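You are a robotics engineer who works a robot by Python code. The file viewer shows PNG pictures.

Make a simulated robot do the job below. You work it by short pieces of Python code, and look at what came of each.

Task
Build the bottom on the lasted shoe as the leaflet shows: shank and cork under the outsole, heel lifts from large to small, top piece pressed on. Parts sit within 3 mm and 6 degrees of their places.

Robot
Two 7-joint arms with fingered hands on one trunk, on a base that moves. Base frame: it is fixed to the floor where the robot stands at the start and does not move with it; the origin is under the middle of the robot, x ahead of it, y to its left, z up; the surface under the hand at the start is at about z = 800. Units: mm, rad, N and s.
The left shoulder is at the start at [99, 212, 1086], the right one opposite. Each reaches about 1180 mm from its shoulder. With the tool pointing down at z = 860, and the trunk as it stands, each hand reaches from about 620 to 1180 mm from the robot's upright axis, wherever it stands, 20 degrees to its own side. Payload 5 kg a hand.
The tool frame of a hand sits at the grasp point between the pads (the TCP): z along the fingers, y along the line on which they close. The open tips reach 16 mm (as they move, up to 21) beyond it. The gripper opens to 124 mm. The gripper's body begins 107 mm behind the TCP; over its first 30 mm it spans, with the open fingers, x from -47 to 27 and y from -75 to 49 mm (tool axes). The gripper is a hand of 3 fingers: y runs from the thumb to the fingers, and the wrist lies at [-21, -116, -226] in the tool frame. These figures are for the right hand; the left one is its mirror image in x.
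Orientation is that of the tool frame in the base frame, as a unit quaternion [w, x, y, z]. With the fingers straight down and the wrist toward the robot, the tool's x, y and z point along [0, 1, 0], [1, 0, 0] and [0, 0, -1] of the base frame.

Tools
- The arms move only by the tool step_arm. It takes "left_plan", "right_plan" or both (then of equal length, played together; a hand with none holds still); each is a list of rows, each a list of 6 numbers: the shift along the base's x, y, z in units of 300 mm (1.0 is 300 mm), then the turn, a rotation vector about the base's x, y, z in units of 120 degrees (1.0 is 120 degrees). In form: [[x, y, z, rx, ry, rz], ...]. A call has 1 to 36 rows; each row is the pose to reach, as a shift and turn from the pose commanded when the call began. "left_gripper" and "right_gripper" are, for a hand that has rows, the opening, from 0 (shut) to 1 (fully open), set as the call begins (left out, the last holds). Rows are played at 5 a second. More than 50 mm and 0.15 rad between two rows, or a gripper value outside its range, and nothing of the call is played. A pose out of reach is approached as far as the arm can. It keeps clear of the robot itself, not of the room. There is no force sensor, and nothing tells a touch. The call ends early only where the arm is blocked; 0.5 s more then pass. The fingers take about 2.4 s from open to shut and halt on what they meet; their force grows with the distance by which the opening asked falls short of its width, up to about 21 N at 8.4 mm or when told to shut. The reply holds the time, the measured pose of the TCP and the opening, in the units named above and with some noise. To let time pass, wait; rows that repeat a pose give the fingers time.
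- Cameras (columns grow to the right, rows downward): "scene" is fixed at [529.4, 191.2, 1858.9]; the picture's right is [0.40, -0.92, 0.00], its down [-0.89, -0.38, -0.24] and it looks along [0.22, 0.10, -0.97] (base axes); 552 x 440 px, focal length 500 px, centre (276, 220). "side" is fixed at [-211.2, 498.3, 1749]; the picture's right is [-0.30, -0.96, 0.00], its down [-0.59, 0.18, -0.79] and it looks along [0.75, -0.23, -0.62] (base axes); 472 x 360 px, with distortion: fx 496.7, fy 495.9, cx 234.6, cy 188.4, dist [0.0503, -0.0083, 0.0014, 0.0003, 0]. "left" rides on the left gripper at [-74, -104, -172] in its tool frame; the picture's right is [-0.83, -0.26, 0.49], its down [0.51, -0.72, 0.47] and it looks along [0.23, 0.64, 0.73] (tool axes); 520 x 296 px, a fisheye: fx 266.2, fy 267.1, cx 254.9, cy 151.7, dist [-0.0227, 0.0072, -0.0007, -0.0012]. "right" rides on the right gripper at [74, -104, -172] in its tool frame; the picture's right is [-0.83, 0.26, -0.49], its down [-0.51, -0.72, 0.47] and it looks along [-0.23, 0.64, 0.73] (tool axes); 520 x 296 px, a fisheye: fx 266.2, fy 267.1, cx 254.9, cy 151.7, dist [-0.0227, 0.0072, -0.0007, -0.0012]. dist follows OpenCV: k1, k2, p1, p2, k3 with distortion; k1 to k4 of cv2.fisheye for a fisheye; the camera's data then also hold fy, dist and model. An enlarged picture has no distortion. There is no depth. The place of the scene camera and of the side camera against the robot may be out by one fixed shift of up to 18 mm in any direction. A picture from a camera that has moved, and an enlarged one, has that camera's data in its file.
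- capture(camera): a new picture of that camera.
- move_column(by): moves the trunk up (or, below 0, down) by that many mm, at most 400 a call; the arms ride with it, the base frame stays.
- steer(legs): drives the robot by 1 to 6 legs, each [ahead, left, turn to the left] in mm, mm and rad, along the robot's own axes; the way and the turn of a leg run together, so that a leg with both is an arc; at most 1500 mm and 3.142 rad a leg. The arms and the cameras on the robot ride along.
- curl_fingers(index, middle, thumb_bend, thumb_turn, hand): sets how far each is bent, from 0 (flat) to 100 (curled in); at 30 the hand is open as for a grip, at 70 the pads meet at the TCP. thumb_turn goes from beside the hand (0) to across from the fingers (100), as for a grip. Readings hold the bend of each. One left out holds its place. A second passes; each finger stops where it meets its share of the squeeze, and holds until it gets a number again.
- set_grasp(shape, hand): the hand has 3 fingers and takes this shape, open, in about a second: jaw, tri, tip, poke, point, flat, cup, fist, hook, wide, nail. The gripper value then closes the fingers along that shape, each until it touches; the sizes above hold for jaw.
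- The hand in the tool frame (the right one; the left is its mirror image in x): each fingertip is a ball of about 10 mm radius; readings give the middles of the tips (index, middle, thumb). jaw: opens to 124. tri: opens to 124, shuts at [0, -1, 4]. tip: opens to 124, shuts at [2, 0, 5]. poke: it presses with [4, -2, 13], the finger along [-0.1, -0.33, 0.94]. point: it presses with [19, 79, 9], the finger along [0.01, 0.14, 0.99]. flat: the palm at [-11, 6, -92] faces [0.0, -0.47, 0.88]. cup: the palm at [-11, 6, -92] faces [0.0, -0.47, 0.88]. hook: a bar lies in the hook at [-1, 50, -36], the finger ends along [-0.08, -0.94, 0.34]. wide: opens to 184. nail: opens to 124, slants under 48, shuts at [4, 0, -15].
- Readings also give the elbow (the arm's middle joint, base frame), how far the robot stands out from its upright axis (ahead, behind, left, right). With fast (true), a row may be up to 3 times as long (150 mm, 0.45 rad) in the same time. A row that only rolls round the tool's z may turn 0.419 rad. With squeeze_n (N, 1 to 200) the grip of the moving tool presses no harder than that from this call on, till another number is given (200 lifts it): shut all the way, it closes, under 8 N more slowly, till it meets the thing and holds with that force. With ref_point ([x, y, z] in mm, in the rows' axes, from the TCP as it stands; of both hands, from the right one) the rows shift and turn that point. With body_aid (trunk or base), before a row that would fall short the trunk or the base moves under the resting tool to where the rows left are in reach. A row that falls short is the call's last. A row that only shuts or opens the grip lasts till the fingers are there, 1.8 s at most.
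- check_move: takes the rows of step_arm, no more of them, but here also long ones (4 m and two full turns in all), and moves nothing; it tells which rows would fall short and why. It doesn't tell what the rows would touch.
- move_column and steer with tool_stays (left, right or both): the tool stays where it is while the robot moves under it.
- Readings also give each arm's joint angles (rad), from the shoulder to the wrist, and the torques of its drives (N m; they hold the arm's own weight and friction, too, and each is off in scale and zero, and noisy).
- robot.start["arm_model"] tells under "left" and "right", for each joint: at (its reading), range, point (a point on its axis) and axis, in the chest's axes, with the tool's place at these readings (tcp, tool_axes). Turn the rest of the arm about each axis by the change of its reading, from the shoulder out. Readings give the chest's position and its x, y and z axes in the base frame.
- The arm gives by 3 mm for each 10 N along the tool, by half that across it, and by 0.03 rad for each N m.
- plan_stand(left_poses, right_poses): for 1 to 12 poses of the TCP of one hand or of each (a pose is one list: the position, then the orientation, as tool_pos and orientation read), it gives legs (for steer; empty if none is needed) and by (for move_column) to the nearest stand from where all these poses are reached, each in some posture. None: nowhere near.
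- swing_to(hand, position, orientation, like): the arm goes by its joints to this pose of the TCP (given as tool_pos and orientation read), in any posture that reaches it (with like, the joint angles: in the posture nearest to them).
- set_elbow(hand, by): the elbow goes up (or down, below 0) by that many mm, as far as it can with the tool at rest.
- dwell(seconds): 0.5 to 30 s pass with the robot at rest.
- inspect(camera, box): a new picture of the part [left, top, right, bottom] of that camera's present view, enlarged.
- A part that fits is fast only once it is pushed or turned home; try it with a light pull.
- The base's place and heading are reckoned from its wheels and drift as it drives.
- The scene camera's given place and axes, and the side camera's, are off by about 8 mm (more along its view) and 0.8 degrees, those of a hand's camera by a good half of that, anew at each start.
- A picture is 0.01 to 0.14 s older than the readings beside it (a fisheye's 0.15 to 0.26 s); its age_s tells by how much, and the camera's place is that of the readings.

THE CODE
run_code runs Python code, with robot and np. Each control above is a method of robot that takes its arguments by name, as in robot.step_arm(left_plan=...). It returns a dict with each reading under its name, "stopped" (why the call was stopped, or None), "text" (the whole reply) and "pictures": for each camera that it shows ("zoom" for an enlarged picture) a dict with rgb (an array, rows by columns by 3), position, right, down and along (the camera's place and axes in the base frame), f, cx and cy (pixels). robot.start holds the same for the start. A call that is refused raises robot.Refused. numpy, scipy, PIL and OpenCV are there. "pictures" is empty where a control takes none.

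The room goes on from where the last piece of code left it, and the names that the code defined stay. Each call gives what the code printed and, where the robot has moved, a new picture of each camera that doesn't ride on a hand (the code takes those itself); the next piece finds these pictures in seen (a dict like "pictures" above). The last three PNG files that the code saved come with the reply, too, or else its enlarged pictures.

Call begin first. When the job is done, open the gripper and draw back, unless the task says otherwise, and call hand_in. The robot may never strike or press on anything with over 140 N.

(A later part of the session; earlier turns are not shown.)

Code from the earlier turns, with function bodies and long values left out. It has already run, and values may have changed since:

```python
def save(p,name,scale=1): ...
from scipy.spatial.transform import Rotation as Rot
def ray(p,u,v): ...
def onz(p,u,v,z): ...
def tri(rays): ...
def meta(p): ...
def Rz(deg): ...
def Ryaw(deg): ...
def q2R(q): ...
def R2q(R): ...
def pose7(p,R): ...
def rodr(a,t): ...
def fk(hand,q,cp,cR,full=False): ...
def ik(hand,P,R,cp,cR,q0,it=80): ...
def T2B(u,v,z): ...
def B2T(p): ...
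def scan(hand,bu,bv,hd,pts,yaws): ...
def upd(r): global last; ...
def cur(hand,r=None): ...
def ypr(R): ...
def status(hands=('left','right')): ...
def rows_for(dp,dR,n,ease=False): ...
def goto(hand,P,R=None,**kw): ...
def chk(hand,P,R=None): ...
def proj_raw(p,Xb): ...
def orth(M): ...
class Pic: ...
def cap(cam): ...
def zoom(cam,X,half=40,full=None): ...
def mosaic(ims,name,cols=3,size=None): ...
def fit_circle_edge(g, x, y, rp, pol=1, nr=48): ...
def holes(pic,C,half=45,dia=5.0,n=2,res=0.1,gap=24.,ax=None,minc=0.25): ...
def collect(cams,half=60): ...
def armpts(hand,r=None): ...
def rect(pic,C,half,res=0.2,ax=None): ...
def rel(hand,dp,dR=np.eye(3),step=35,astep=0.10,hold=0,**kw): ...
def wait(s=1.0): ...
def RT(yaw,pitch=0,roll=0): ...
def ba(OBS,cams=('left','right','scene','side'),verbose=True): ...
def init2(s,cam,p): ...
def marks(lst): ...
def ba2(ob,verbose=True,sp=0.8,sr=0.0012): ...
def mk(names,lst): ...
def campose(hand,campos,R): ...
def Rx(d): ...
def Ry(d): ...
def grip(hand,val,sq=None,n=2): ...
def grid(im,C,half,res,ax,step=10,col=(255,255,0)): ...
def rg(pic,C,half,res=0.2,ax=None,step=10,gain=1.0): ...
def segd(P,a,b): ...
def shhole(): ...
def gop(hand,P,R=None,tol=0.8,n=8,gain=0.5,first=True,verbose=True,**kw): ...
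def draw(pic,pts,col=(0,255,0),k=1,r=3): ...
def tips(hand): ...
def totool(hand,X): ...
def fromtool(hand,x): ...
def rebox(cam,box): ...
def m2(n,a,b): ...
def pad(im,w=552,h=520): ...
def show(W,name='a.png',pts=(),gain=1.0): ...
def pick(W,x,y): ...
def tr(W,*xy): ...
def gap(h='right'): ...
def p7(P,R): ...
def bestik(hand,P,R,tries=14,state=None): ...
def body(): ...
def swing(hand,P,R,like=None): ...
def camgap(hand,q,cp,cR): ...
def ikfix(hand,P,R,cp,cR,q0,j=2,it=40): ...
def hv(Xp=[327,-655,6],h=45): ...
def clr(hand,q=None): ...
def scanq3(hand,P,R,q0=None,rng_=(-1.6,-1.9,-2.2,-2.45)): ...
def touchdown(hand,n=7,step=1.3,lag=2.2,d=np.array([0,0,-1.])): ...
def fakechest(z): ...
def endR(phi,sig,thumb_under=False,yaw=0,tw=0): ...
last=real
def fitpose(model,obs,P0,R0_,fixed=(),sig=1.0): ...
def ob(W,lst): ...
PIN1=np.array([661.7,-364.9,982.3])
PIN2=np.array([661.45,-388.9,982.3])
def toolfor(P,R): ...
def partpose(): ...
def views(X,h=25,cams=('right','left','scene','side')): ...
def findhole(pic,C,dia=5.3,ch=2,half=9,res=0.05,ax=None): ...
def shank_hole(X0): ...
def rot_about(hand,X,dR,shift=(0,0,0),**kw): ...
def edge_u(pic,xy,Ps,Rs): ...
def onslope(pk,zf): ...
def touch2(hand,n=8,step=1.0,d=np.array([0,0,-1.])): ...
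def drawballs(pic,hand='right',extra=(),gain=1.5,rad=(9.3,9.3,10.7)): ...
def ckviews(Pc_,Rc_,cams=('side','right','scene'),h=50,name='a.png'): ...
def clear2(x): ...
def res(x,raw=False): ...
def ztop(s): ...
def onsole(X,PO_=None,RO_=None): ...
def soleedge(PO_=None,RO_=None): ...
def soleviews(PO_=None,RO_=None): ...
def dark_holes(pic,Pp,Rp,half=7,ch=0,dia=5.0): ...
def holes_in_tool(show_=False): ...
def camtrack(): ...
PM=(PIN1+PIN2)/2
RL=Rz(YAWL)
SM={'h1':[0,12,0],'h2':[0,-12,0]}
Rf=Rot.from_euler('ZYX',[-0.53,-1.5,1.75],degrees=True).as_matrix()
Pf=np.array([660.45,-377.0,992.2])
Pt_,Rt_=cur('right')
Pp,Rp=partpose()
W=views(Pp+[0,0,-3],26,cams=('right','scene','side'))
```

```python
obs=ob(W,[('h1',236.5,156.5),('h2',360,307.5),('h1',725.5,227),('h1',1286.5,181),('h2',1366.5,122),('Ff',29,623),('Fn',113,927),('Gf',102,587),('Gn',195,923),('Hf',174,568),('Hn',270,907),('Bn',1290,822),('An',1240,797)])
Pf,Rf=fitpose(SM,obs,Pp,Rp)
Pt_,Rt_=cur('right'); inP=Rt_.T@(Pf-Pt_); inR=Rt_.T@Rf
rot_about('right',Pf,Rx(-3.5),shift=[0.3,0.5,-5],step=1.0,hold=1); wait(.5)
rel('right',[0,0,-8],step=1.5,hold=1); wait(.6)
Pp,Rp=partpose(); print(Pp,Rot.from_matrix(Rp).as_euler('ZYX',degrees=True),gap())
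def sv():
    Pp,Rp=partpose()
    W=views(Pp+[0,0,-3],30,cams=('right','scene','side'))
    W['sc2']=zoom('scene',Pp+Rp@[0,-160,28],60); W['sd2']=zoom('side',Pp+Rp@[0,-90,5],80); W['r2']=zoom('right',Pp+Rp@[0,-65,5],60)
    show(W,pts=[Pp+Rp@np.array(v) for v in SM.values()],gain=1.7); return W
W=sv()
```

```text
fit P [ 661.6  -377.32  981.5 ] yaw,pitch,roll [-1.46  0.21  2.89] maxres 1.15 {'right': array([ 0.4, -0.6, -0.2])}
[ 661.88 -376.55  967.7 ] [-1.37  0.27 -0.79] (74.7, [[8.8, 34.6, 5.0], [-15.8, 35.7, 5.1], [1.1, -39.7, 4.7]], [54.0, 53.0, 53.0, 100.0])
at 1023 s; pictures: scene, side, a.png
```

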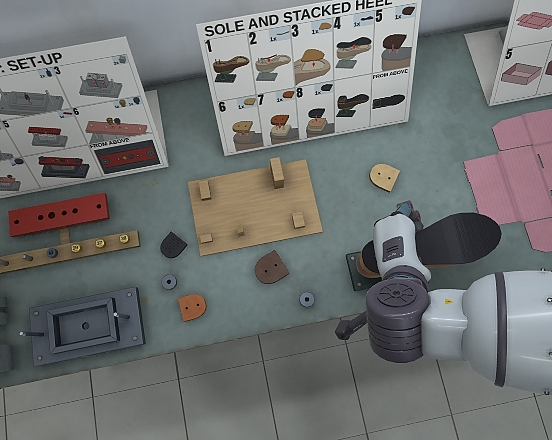

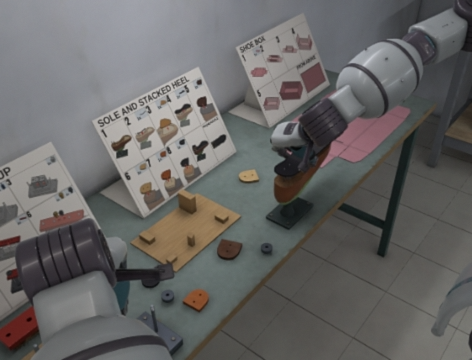

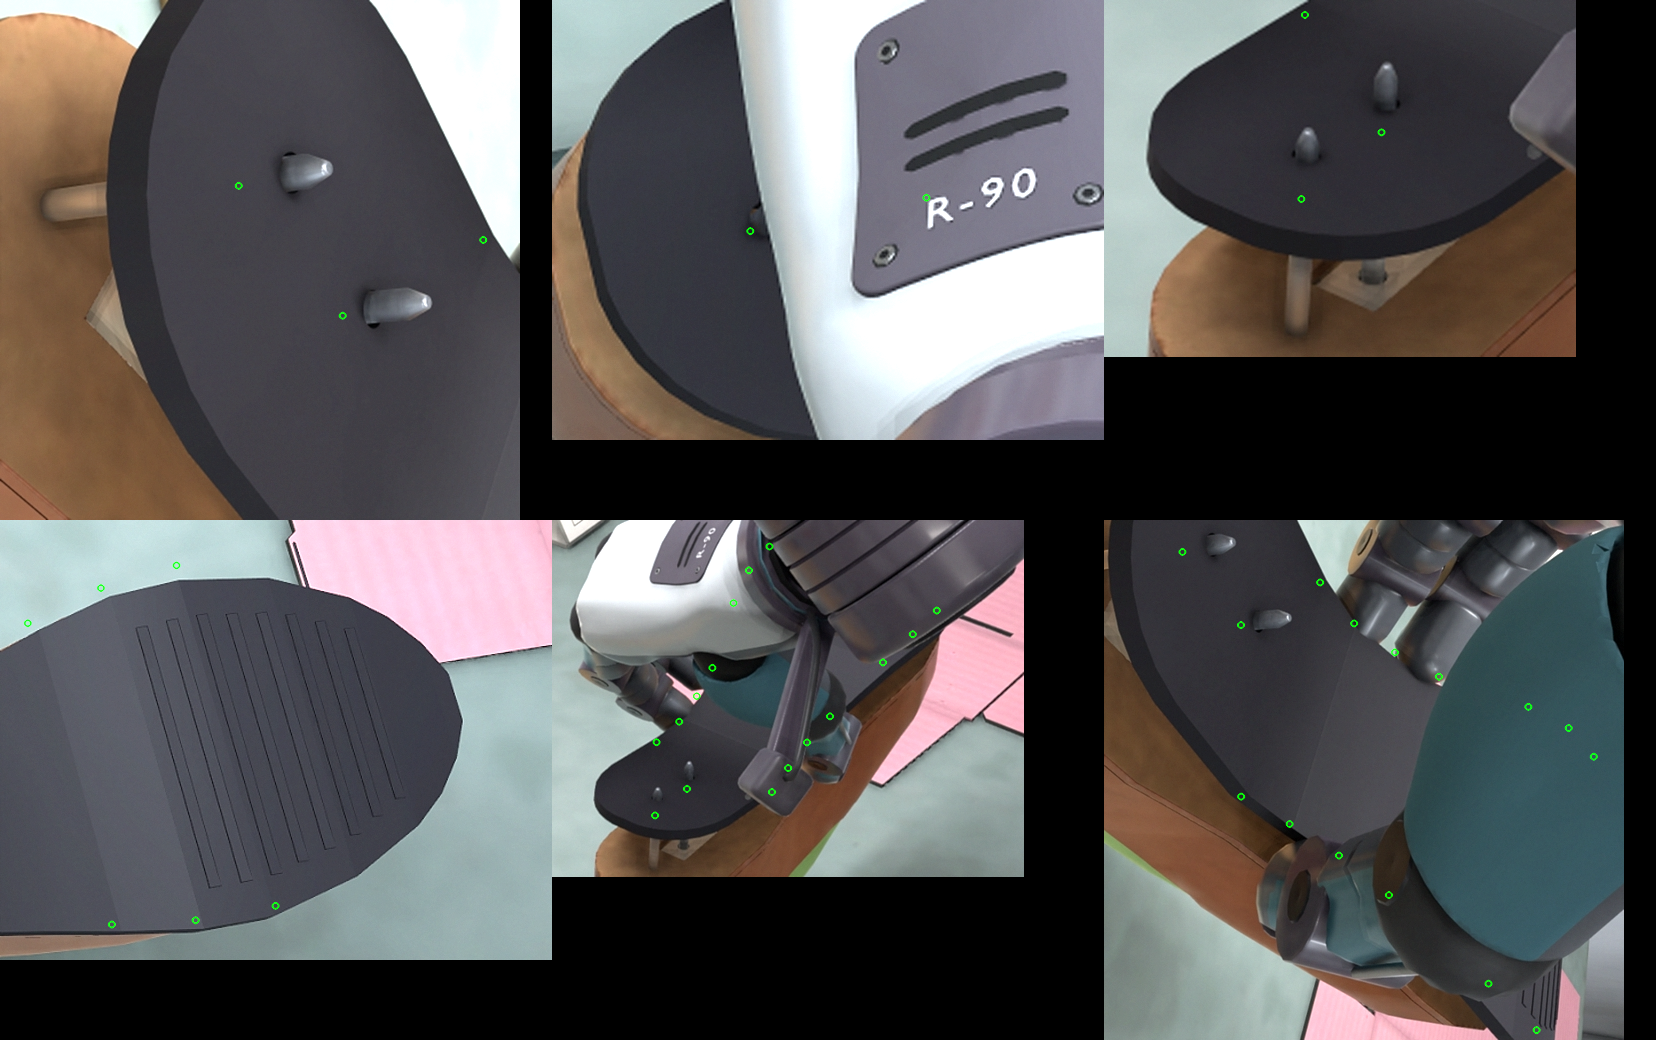

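```python
obs=ob(W,[('h1',292,173),('h2',372,308),('h1',1307,155),('h2',1386,104),('Ff',40,631),('Fn',118,930),('Gf',107,598),('Gn',200,928),('Hf',180,580),('Hn',272,915),('Bn',1296,830),('An',1247,800),('Bf',1357,628)])
Pf,Rf=fitpose(SM,obs,Pp,Rp)
print(Pf+Rf@SM['h1']-PIN1,Pf+Rf@SM['h2']-PIN2)
print([onsole(t,Pf,Rf) for t in tips('right')])
for s,z in ((-60,8),(-105,31),(-143,40.3),(-170,39),(-195,36)):
    X=Pf+Rf@[0,s,z]; print(s,X-(PM+[0,0,944-982.3]+RL@[0,s,z]))
show(W,pts=[Pf+Rf@np.array(v) for v in SM.values()],gain=1.7)
```

```text
fit P [ 661.65 -376.69  975.23] yaw,pitch,roll [-2.06  0.92  6.21] maxres 1.12 {'right': array([ 1.6, -2.3, -1. ])}
[ 0.4   0.13 -5.77] [-0.25  0.29 -8.37]
[array([ 37. , -52.6,  -2.3]), array([ 38.2, -71.5,   4.5]), array([-37.3, -59.6,  -1.1])]
-60 [-1.5  -0.27 24.69]
-105 [-2.47 -2.47 19.69]
-143 [-3.42 -3.24 15.52]
-170 [-4.18 -2.92 12.61]
-195 [-4.91 -2.43  9.93]
at 1023 s; pictures: a.png
```

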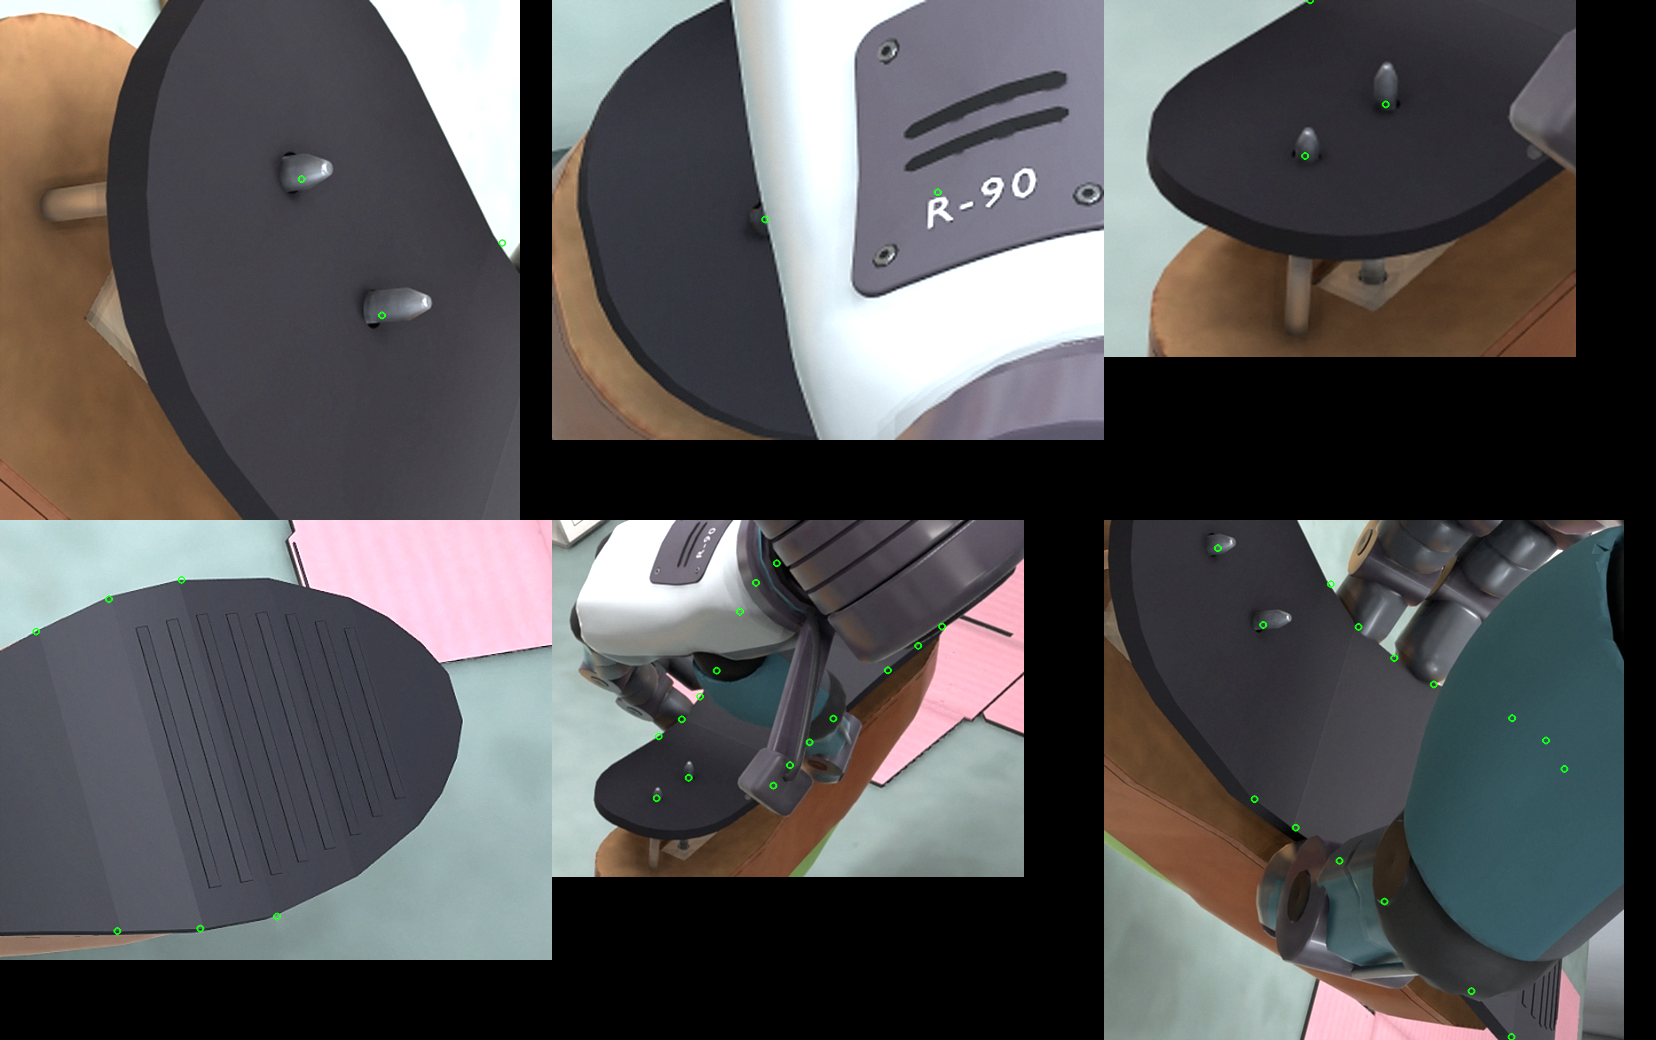

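```python
Pt_,Rt_=cur('right'); inP=Rt_.T@(Pf-Pt_); inR=Rt_.T@Rf
rot_about('right',Pf,Rz(1.5),shift=[0,0.6,0],step=0.7,hold=1); wait(.5)
rel('right',[0,0,-4],step=1,hold=1); wait(.6)
Pp,Rp=partpose(); print(Pp,Rot.from_matrix(Rp).as_euler('ZYX',degrees=True),gap())
W=sv()
```

```text
[ 661.53 -376.87  973.48] [-0.48  1.03  6.25] (75.49, [[8.8, 34.6, 5.0], [-15.8, 35.7, 5.1], [-0.6, -40.3, 4.2]], [54.0, 53.0, 53.0, 100.0])
at 1026 s; pictures: scene, side, a.png
```

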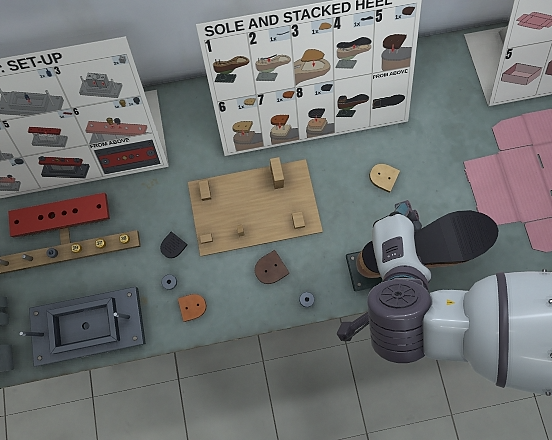

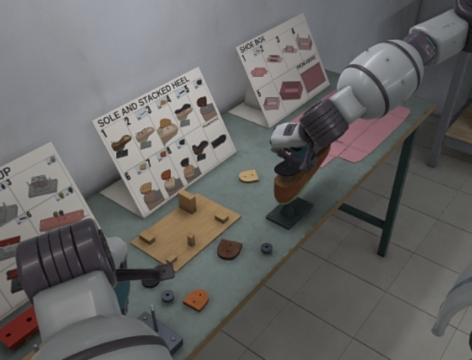

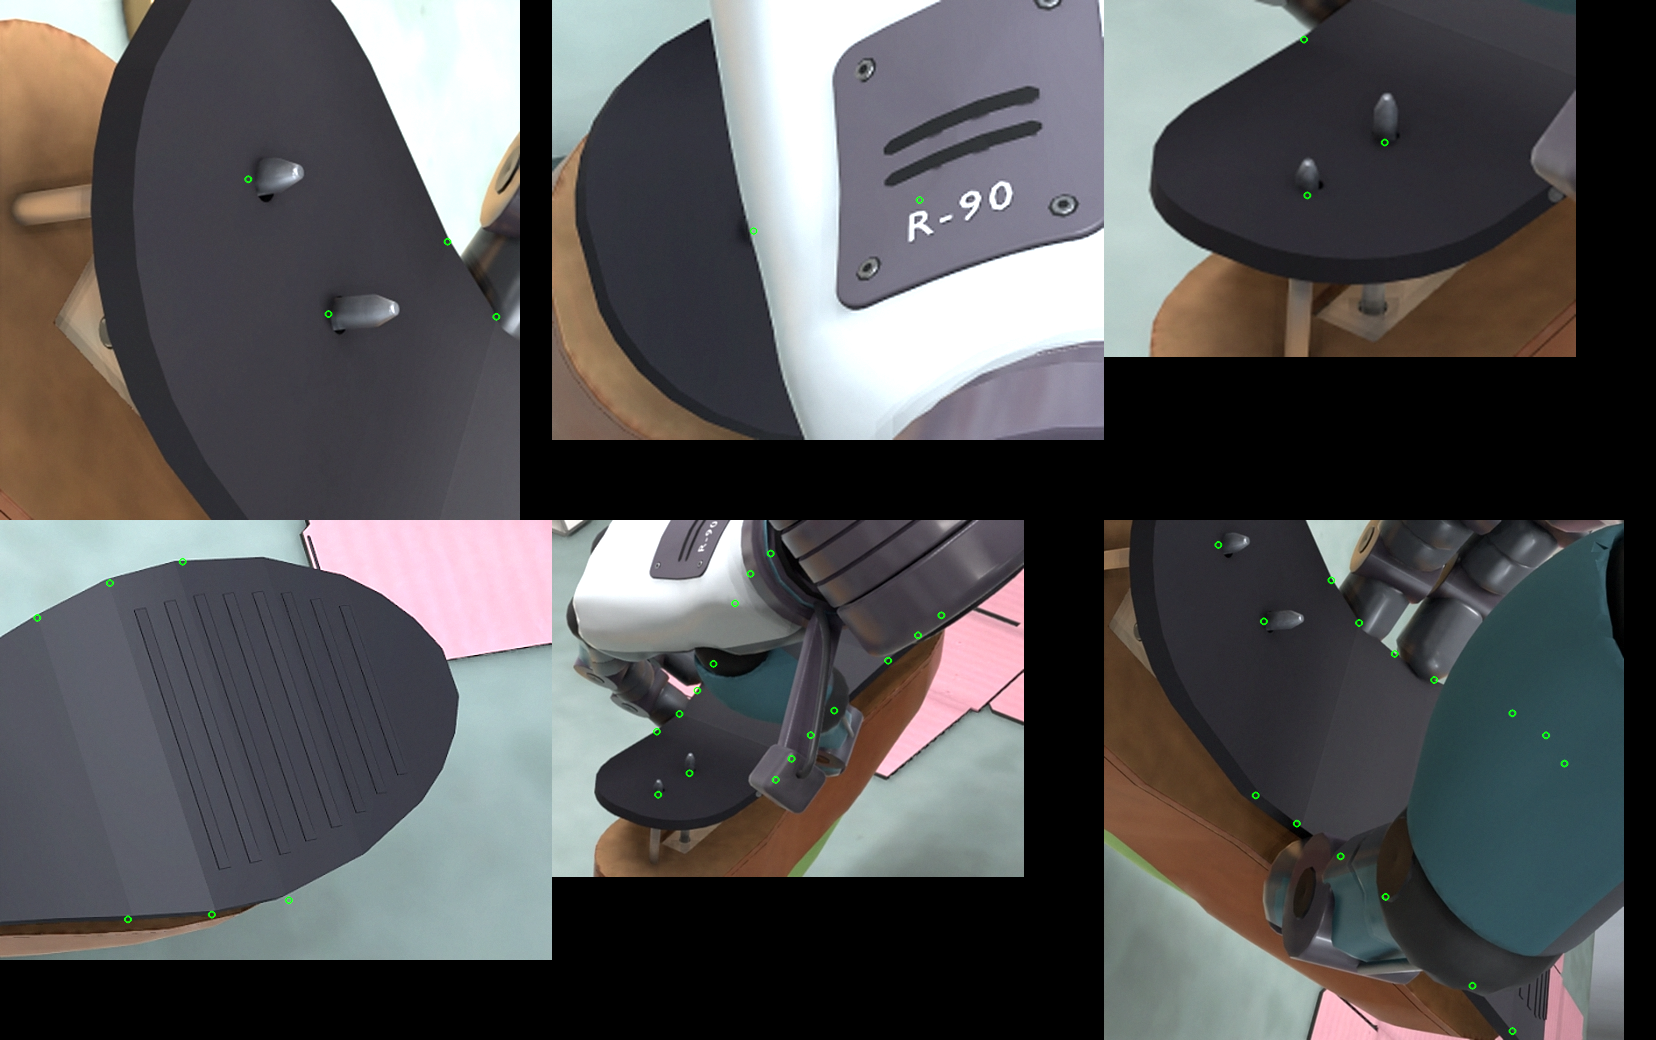

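```python
grip('right',0.6,n=5); wait(1.0); print(gap())
Pp=PM+[0,0,960-982.3]
W=views(Pp,40,cams=('right','scene','side'))
W['sc2']=zoom('scene',[663,-535,982],60); W['sd2']=zoom('side',[663,-460,965],90); W['r2']=zoom('right',[662,-435,955],60)
show(W,gain=1.7)
```

```text
(95.92, [[8.0, 46.5, 5.0], [-15.1, 47.5, 5.5], [0.2, -49.1, 4.5]], [46.0, 46.0, 47.0, 100.0])
at 1029 s; pictures: scene, side, a.png
```

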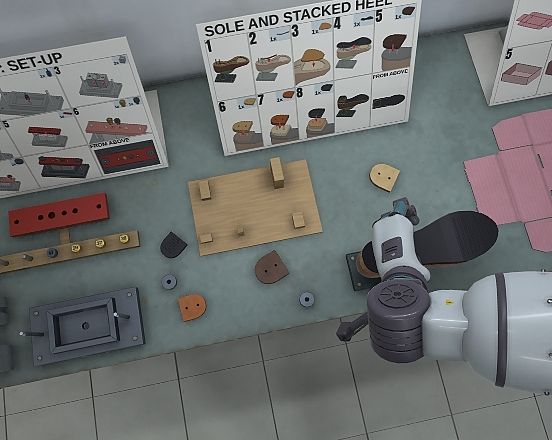

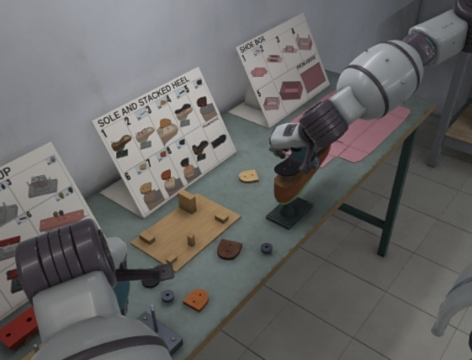

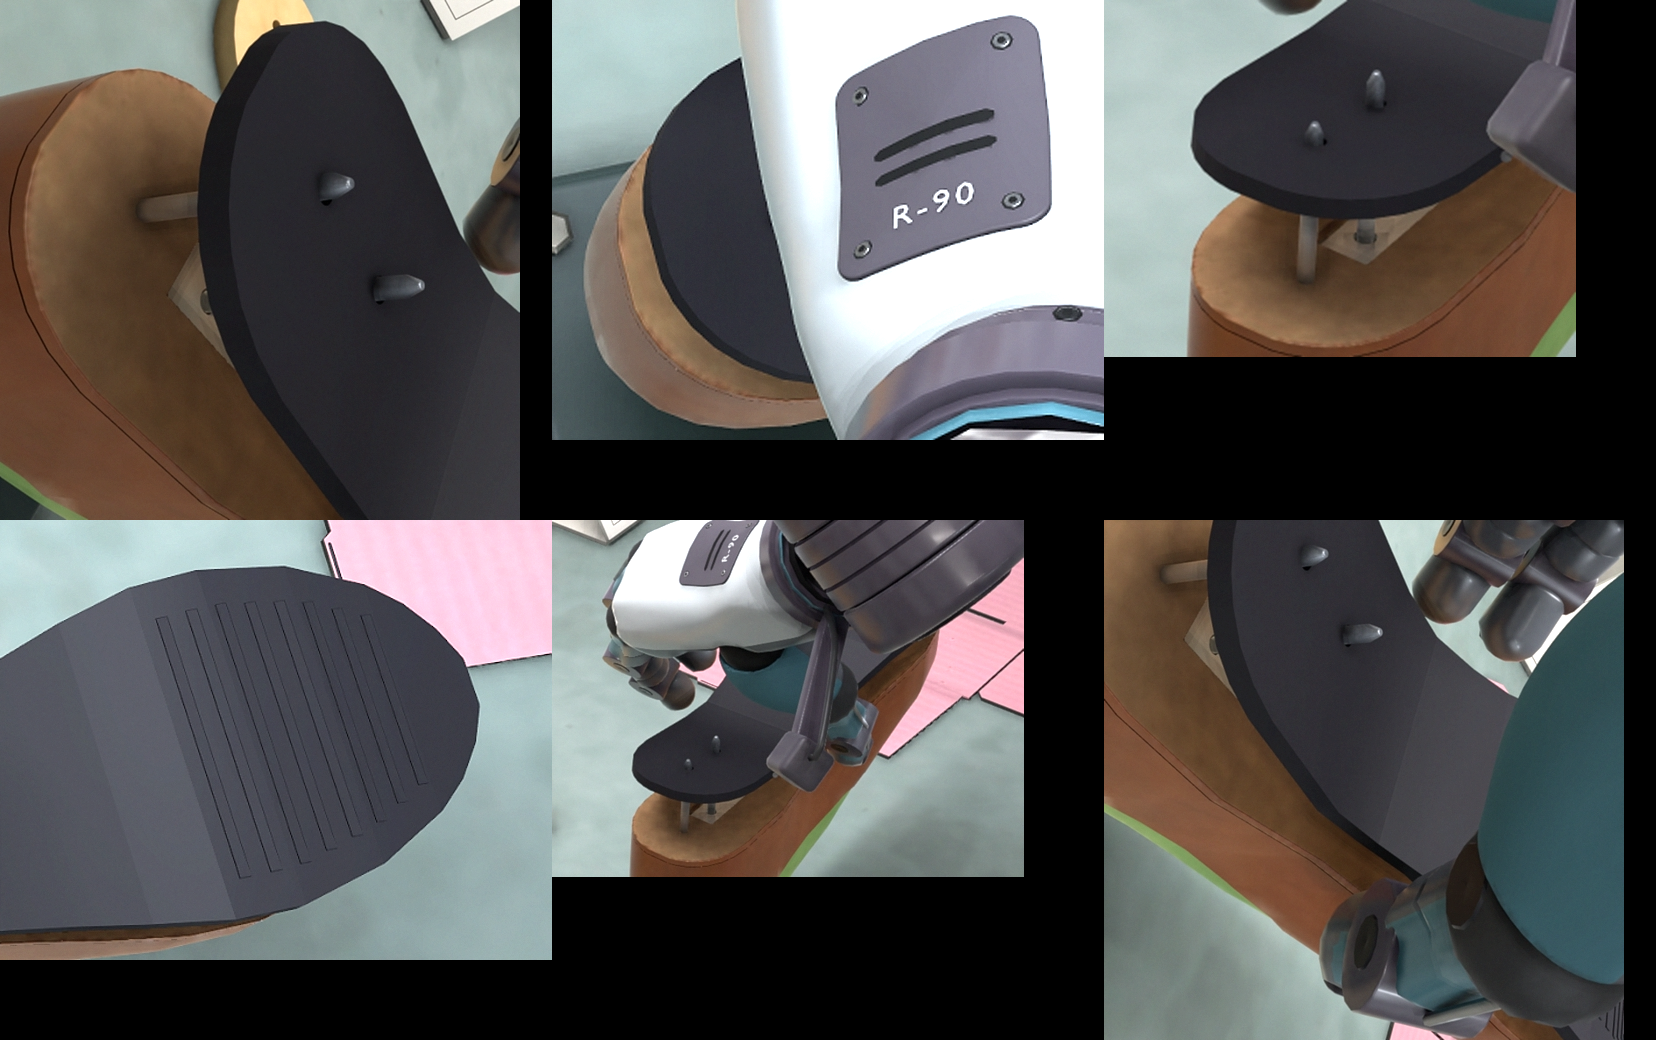

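```python
P,R=cur('right'); rel('right',-R[:,2]*25+[0,0,10],step=8); rel('right',[0,0,60],step=15)
upd(robot.set_grasp(shape='poke',hand='right')); wait(.5)
tp=np.array([4.4,1.5,3.9]); Rn=RT(0,0,-20)
Xb=np.r_[PM[:2],0]+RL@[0,26,0]+[0,0,1005]
gop('right',Xb+[0,0,30]-Rn@tp,Rn,n=1)
W=views(PM+[0,0,-10],40,cams=('right','scene','side'))
W['sc2']=zoom('scene',[663,-535,982],60); W['sd2']=zoom('side',[663,-460,965],120); W['r2']=zoom('right',[662,-480,965],100)
show(W,gain=1.7)
```

```text
it 0 err [-0.01  0.11 -0.57] [ 0.36  0.18 -0.11]
at 1037 s; pictures: scene, side, a.png
```

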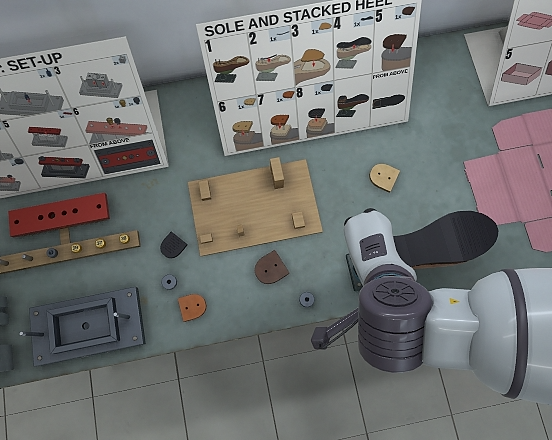

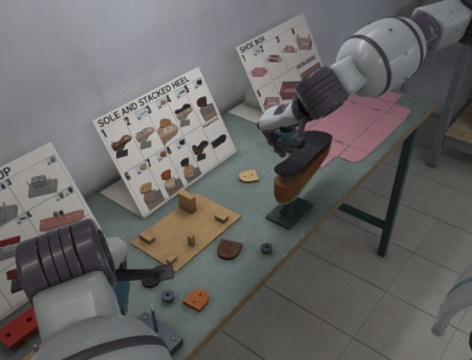

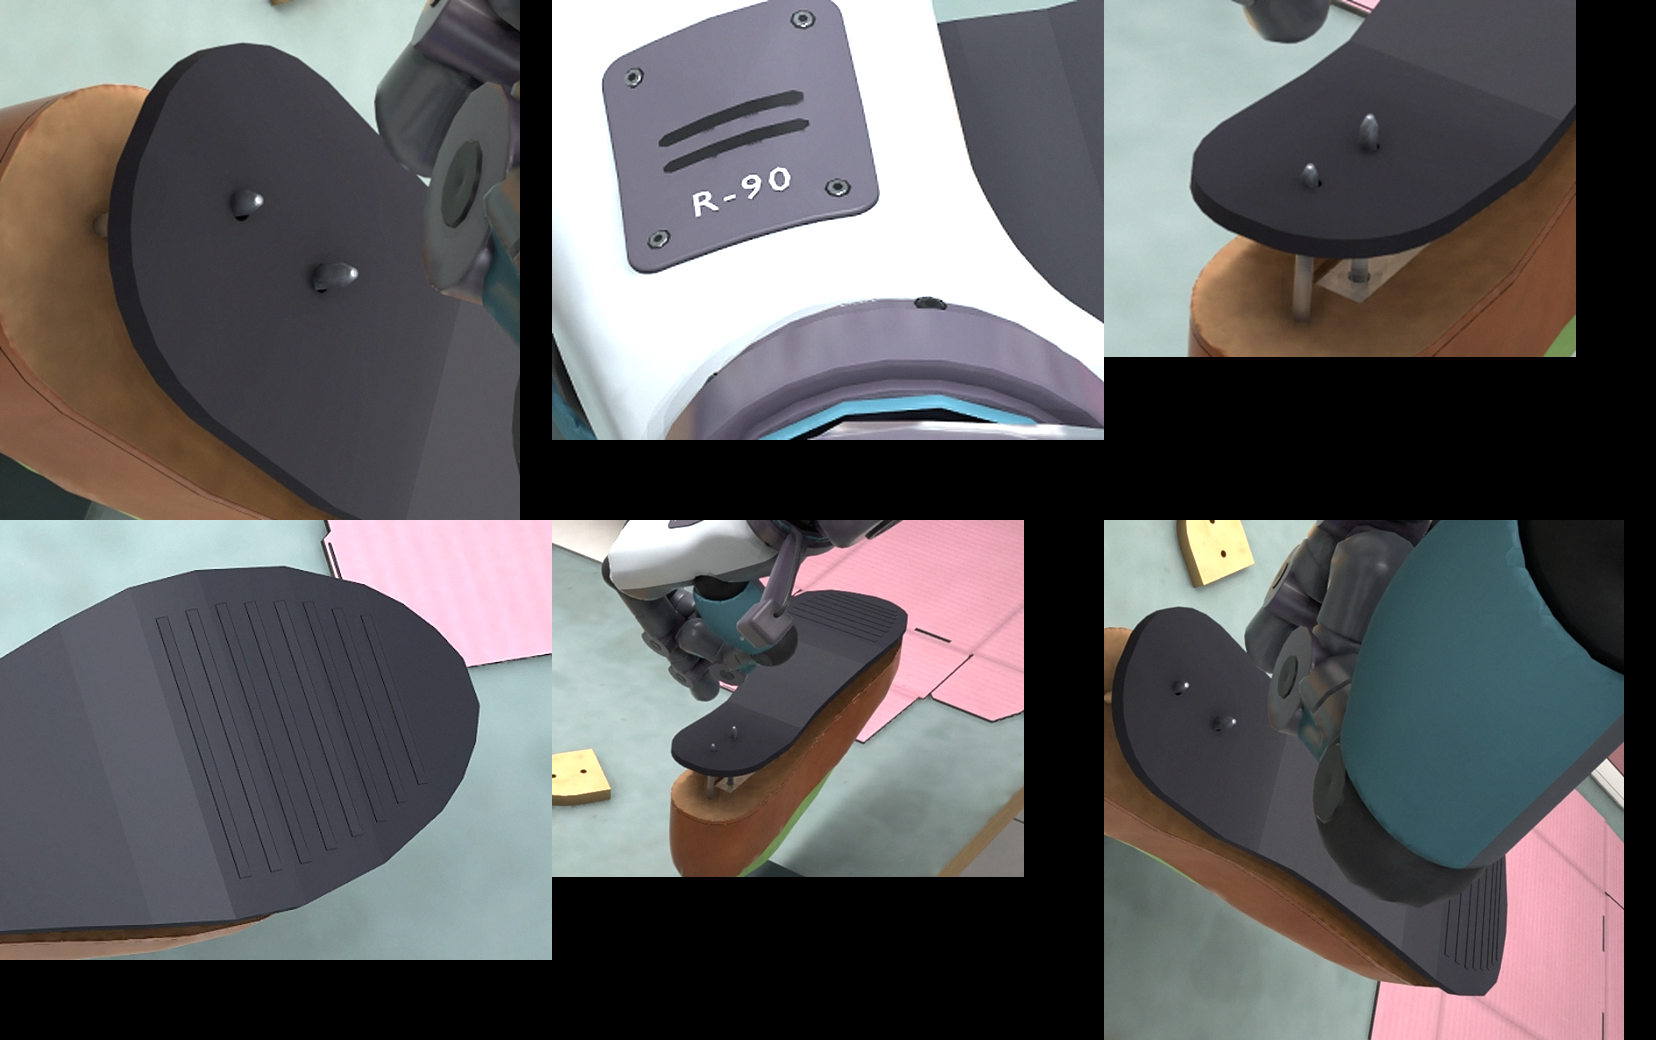

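```python
gop('right',np.r_[Xb[:2],993]-Rn@tp,Rn,n=2,step=8); print(tips('right')[0])
ims=[]
def snap(): 
    ims.append(pad(drawballs(zoom('side',PM+[0,0,-20],50),gain=1.8))); print(tips('right')[0],last['right_fingertips'][0],np.array(last['right_joint torques'])[[0,1,3,4,5]])
snap()
for i in range(2):
    rel('right',[0,0,-4.5],step=1.5,hold=1); wait(.6); snap()
ims.append(pad(drawballs(zoom('right',PM+[0,0,-10],50),gain=1.8)))
mosaic(ims,'a.png',3)
```

```text
it 1 err [-0.12  0.3  -0.07] [-0.3  -0.21  0.42]
[ 662.1  -350.26  992.15]
[ 662.1  -350.26  992.15] [5.0, 1.9, 4.5] [38.92 -4.31 -2.29 -1.1  -0.21]
[ 662.26 -349.43  989.1 ] [4.4, 0.7, 3.7] [36.96 -4.01 -1.1  -0.75 -0.06]
[ 657.63 -348.33  985.75] [4.9, -3.5, 2.1] [38.37 -4.64 -1.45 -1.23 -0.24]
at 1044 s; pictures: scene, side, a.png
```

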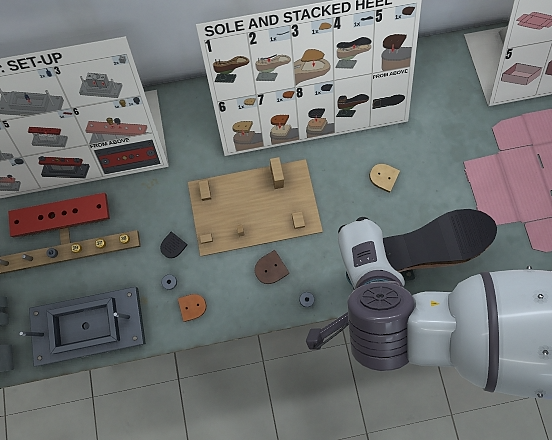

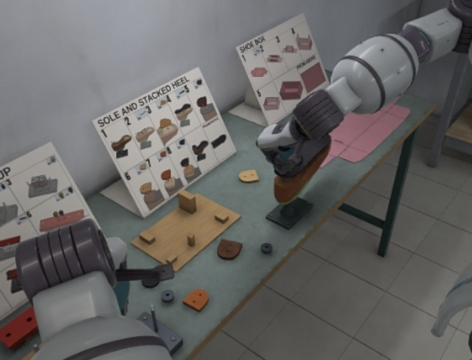

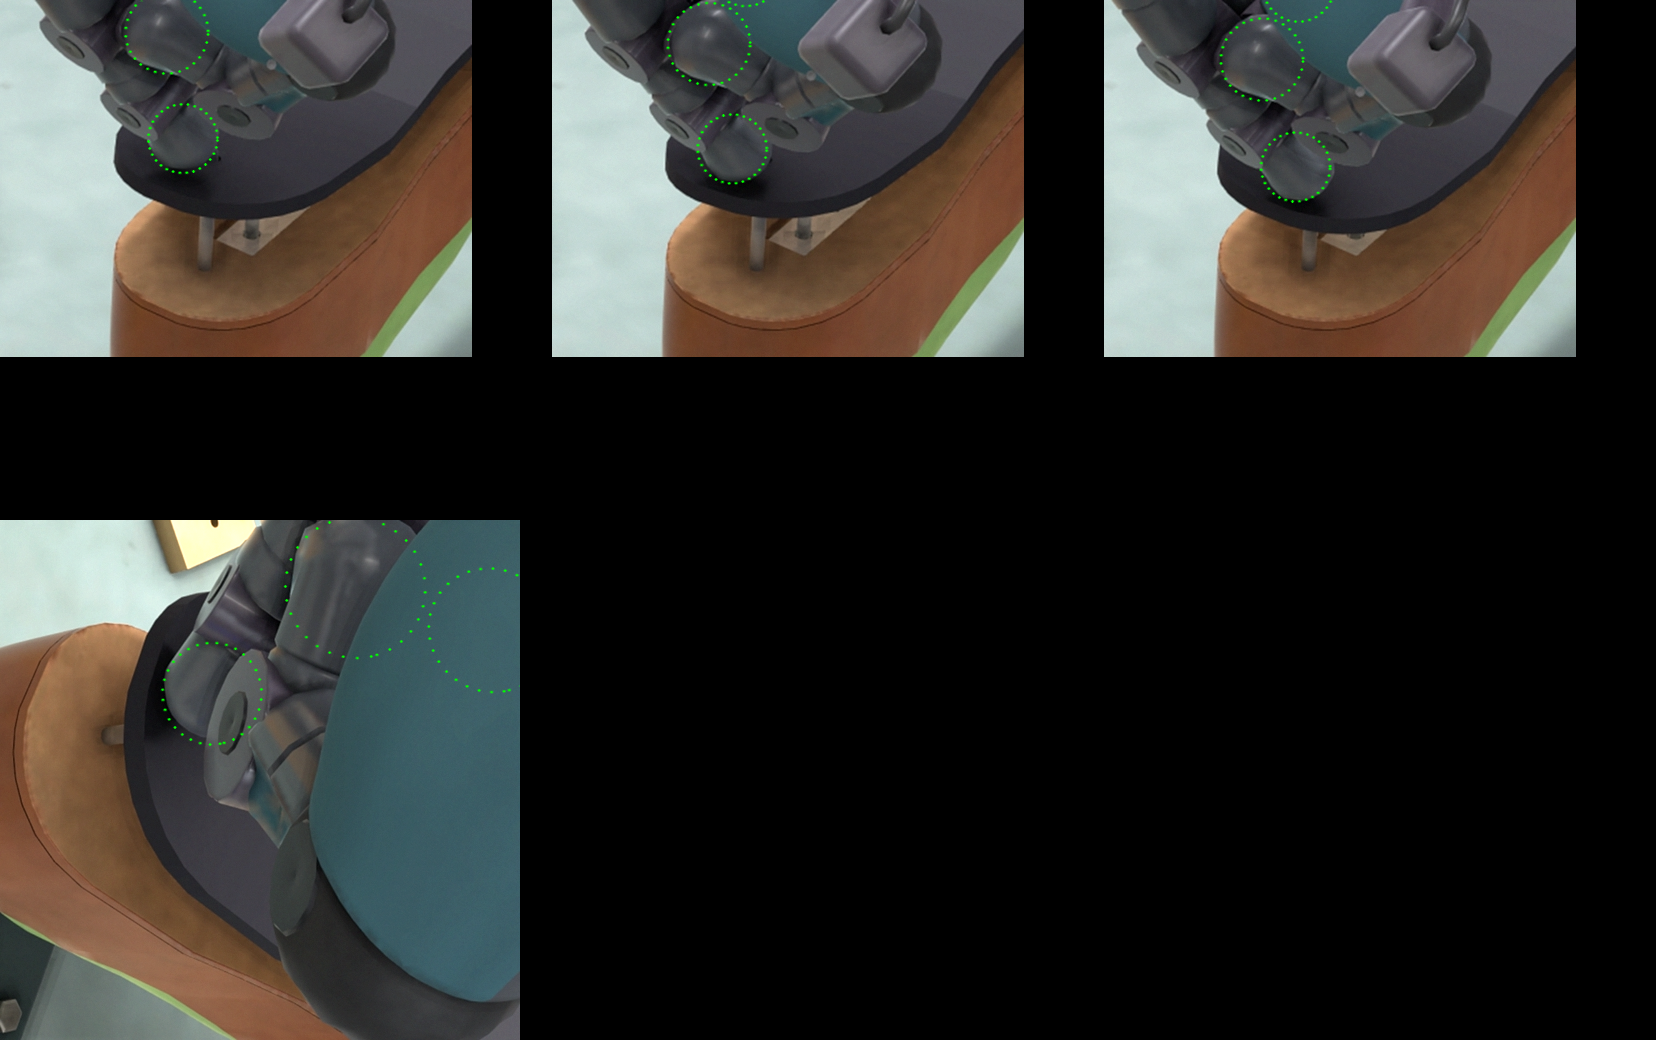

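```python
ims=[]
for i in range(3):
    rel('right',[1.0 if i==0 else 0,0,-5],step=1.5,hold=1); wait(.6); snap()
ims.append(pad(drawballs(zoom('right',PM+[0,0,-25],50),gain=1.8)))
ims.append(pad(draw(zoom('scene',[663,-535,982],60),[PM+[0,0,944-982.3]+RL@np.array(v) for v in SM.values()])))
ims.append(pad(drawballs(zoom('side',[663,-470,965],110),gain=1.8)))
mosaic(ims,'a.png',3)
```

```text
[ 662.36 -349.41  979.71] [3.8, 0.4, 3.7] [40.95 -2.22 -0.92 -1.09 -0.36]
[ 662.1  -350.33  975.11] [3.8, 0.4, 3.7] [38.37 -3.28 -2.21 -1.29 -0.39]
[ 661.04 -350.45  968.71] [3.8, 0.4, 3.7] [38.94 -3.55 -2.13 -1.17 -0.44]
at 1050 s; pictures: scene, side, a.png
```

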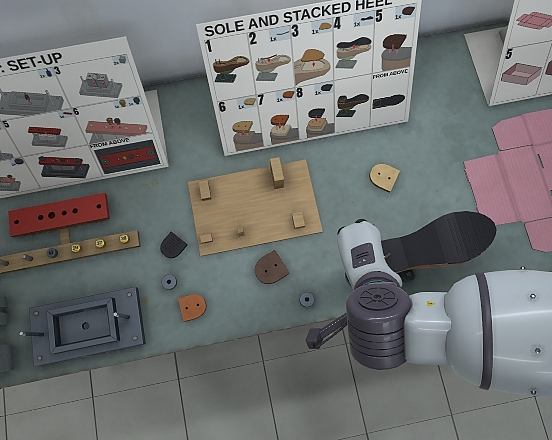

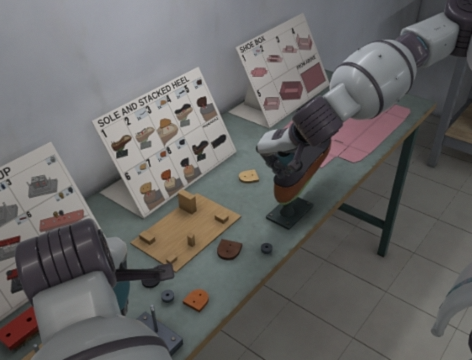

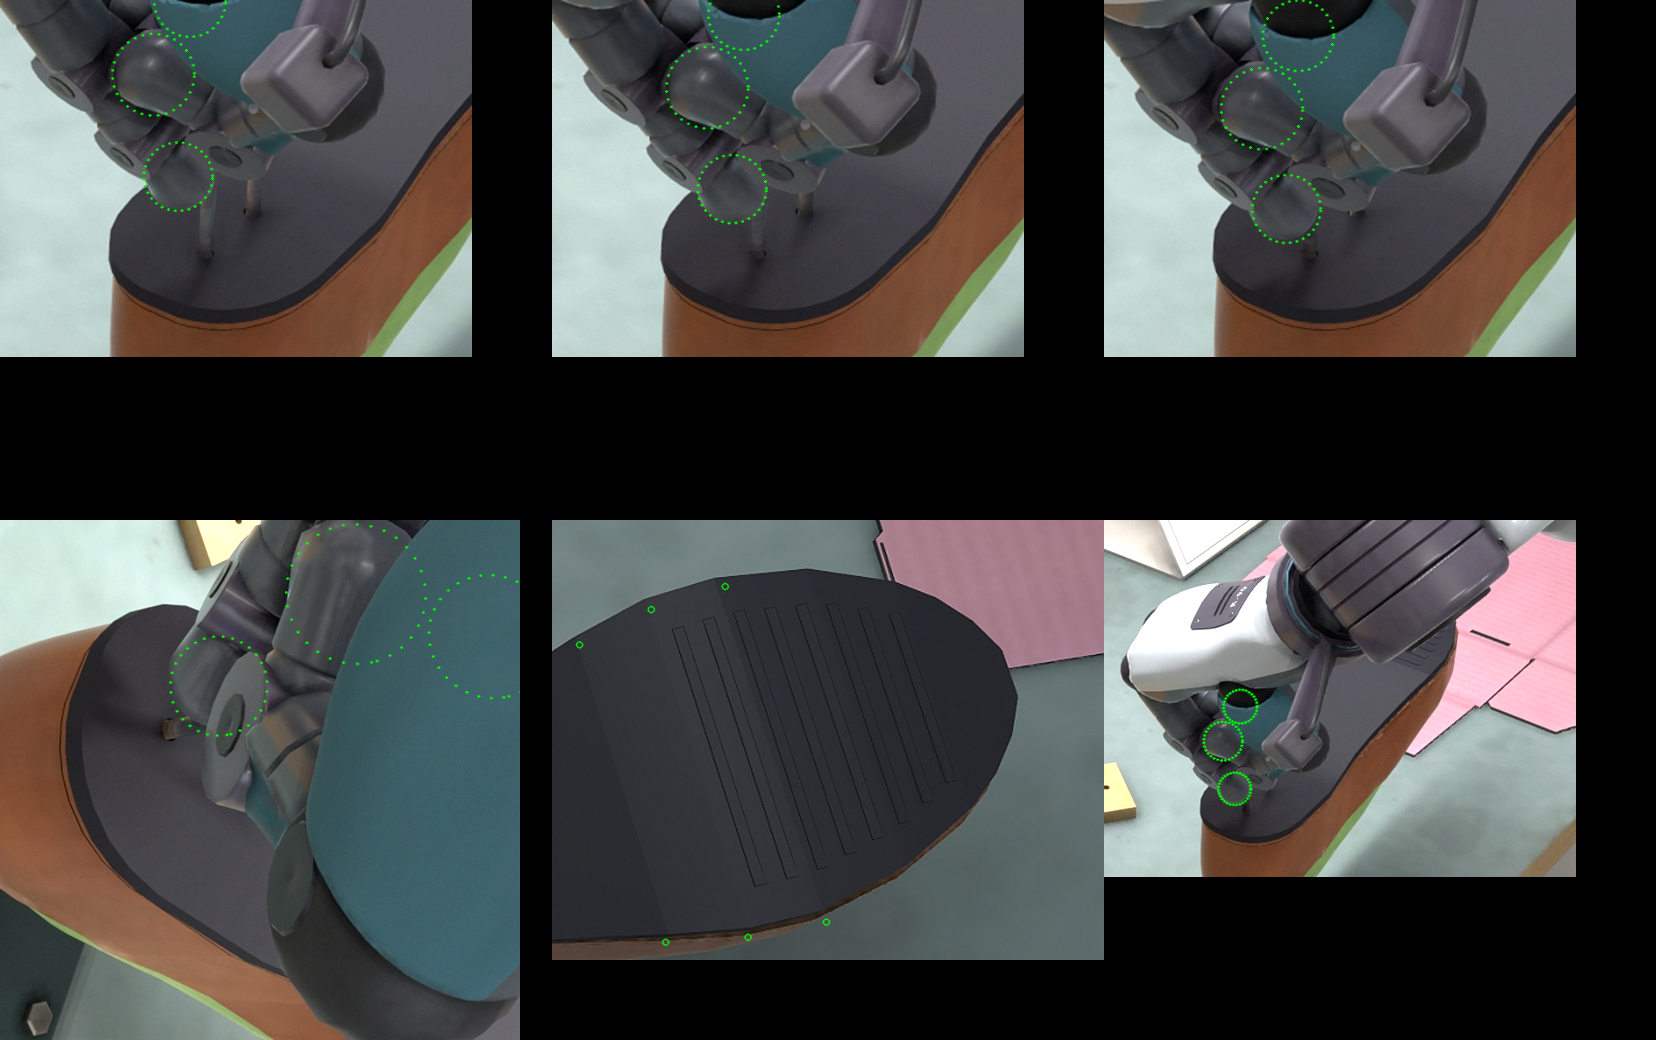

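```python
rel('right',[0,8,40],step=8); rel('right',[0,0,60],step=20)
goto('right',[790,-470,1080],RT(10)); wait(.5)
PS=PM+[0,0,944-982.3]
W={}
W['a']=zoom('scene',PS,42); W['b']=zoom('scene',[663,-455,965],50); W['c']=zoom('scene',[663,-535,982],60)
W['d']=zoom('side',PS,42); W['e']=zoom('side',[663,-500,975],70); W['f']=zoom('right',[663,-480,965],110)
show(W,gain=1.7)
show(W,'b.png',gain=1.7,pts=[PS+RL@np.array(v) for v in SM.values()])
```

```text
Traceback (most recent call last):
  File "code152", line 7, in <module>
    show(W,gain=1.7)
    ~~~~^^^^^^^^^^^^
  File "code41", line 8, in show
    mosaic([pad(np.clip(draw(p,pts).astype(float)*gain,0,255).astype(np.uint8)) for p in W.values()],name,3)
                        ~~~~^^^^^^^
  File "code31", line 16, in draw
    im=np.ascontiguousarray(pic.rgb.copy())
                            ^^^^^^^
AttributeError: 'NoneType' object has no attribute 'rgb'
at 1055 s; pictures: scene, side, 2008_zoom.png, 2010_zoom.png, 2012_zoom.png
```

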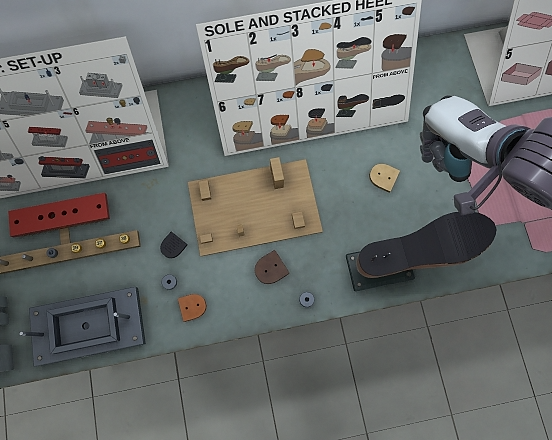

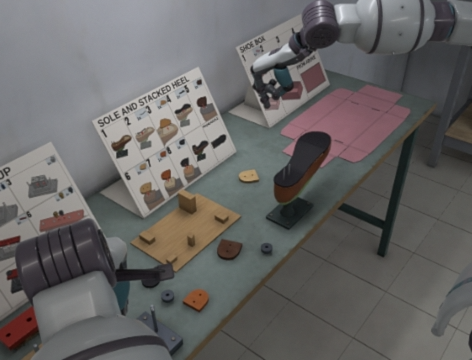

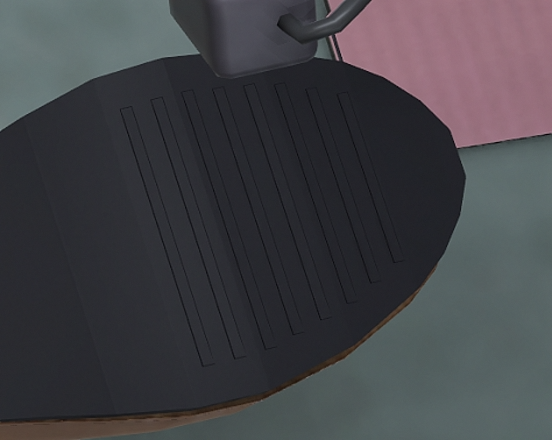

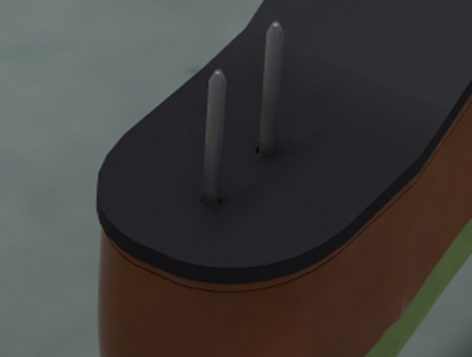

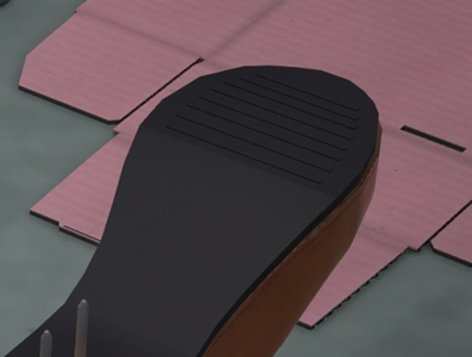

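```python
goto('right',[770,-640,1085],RT(10)); wait(.5)
W={}
W['a']=zoom('scene',PS,42); W['b']=zoom('scene',[663,-455,965],50); W['c']=zoom('scene',[663,-535,982],60)
W['d']=zoom('side',PS,42); W['e']=zoom('side',[663,-520,975],60); W['f']=zoom('right',[663,-540,975],65)
W={k:v for k,v in W.items() if v is not None}
show(W,gain=1.7,pts=[PS+RL@np.array(v) for v in SM.values()])
```

```text
at 1058 s; pictures: scene, side, a.png
```

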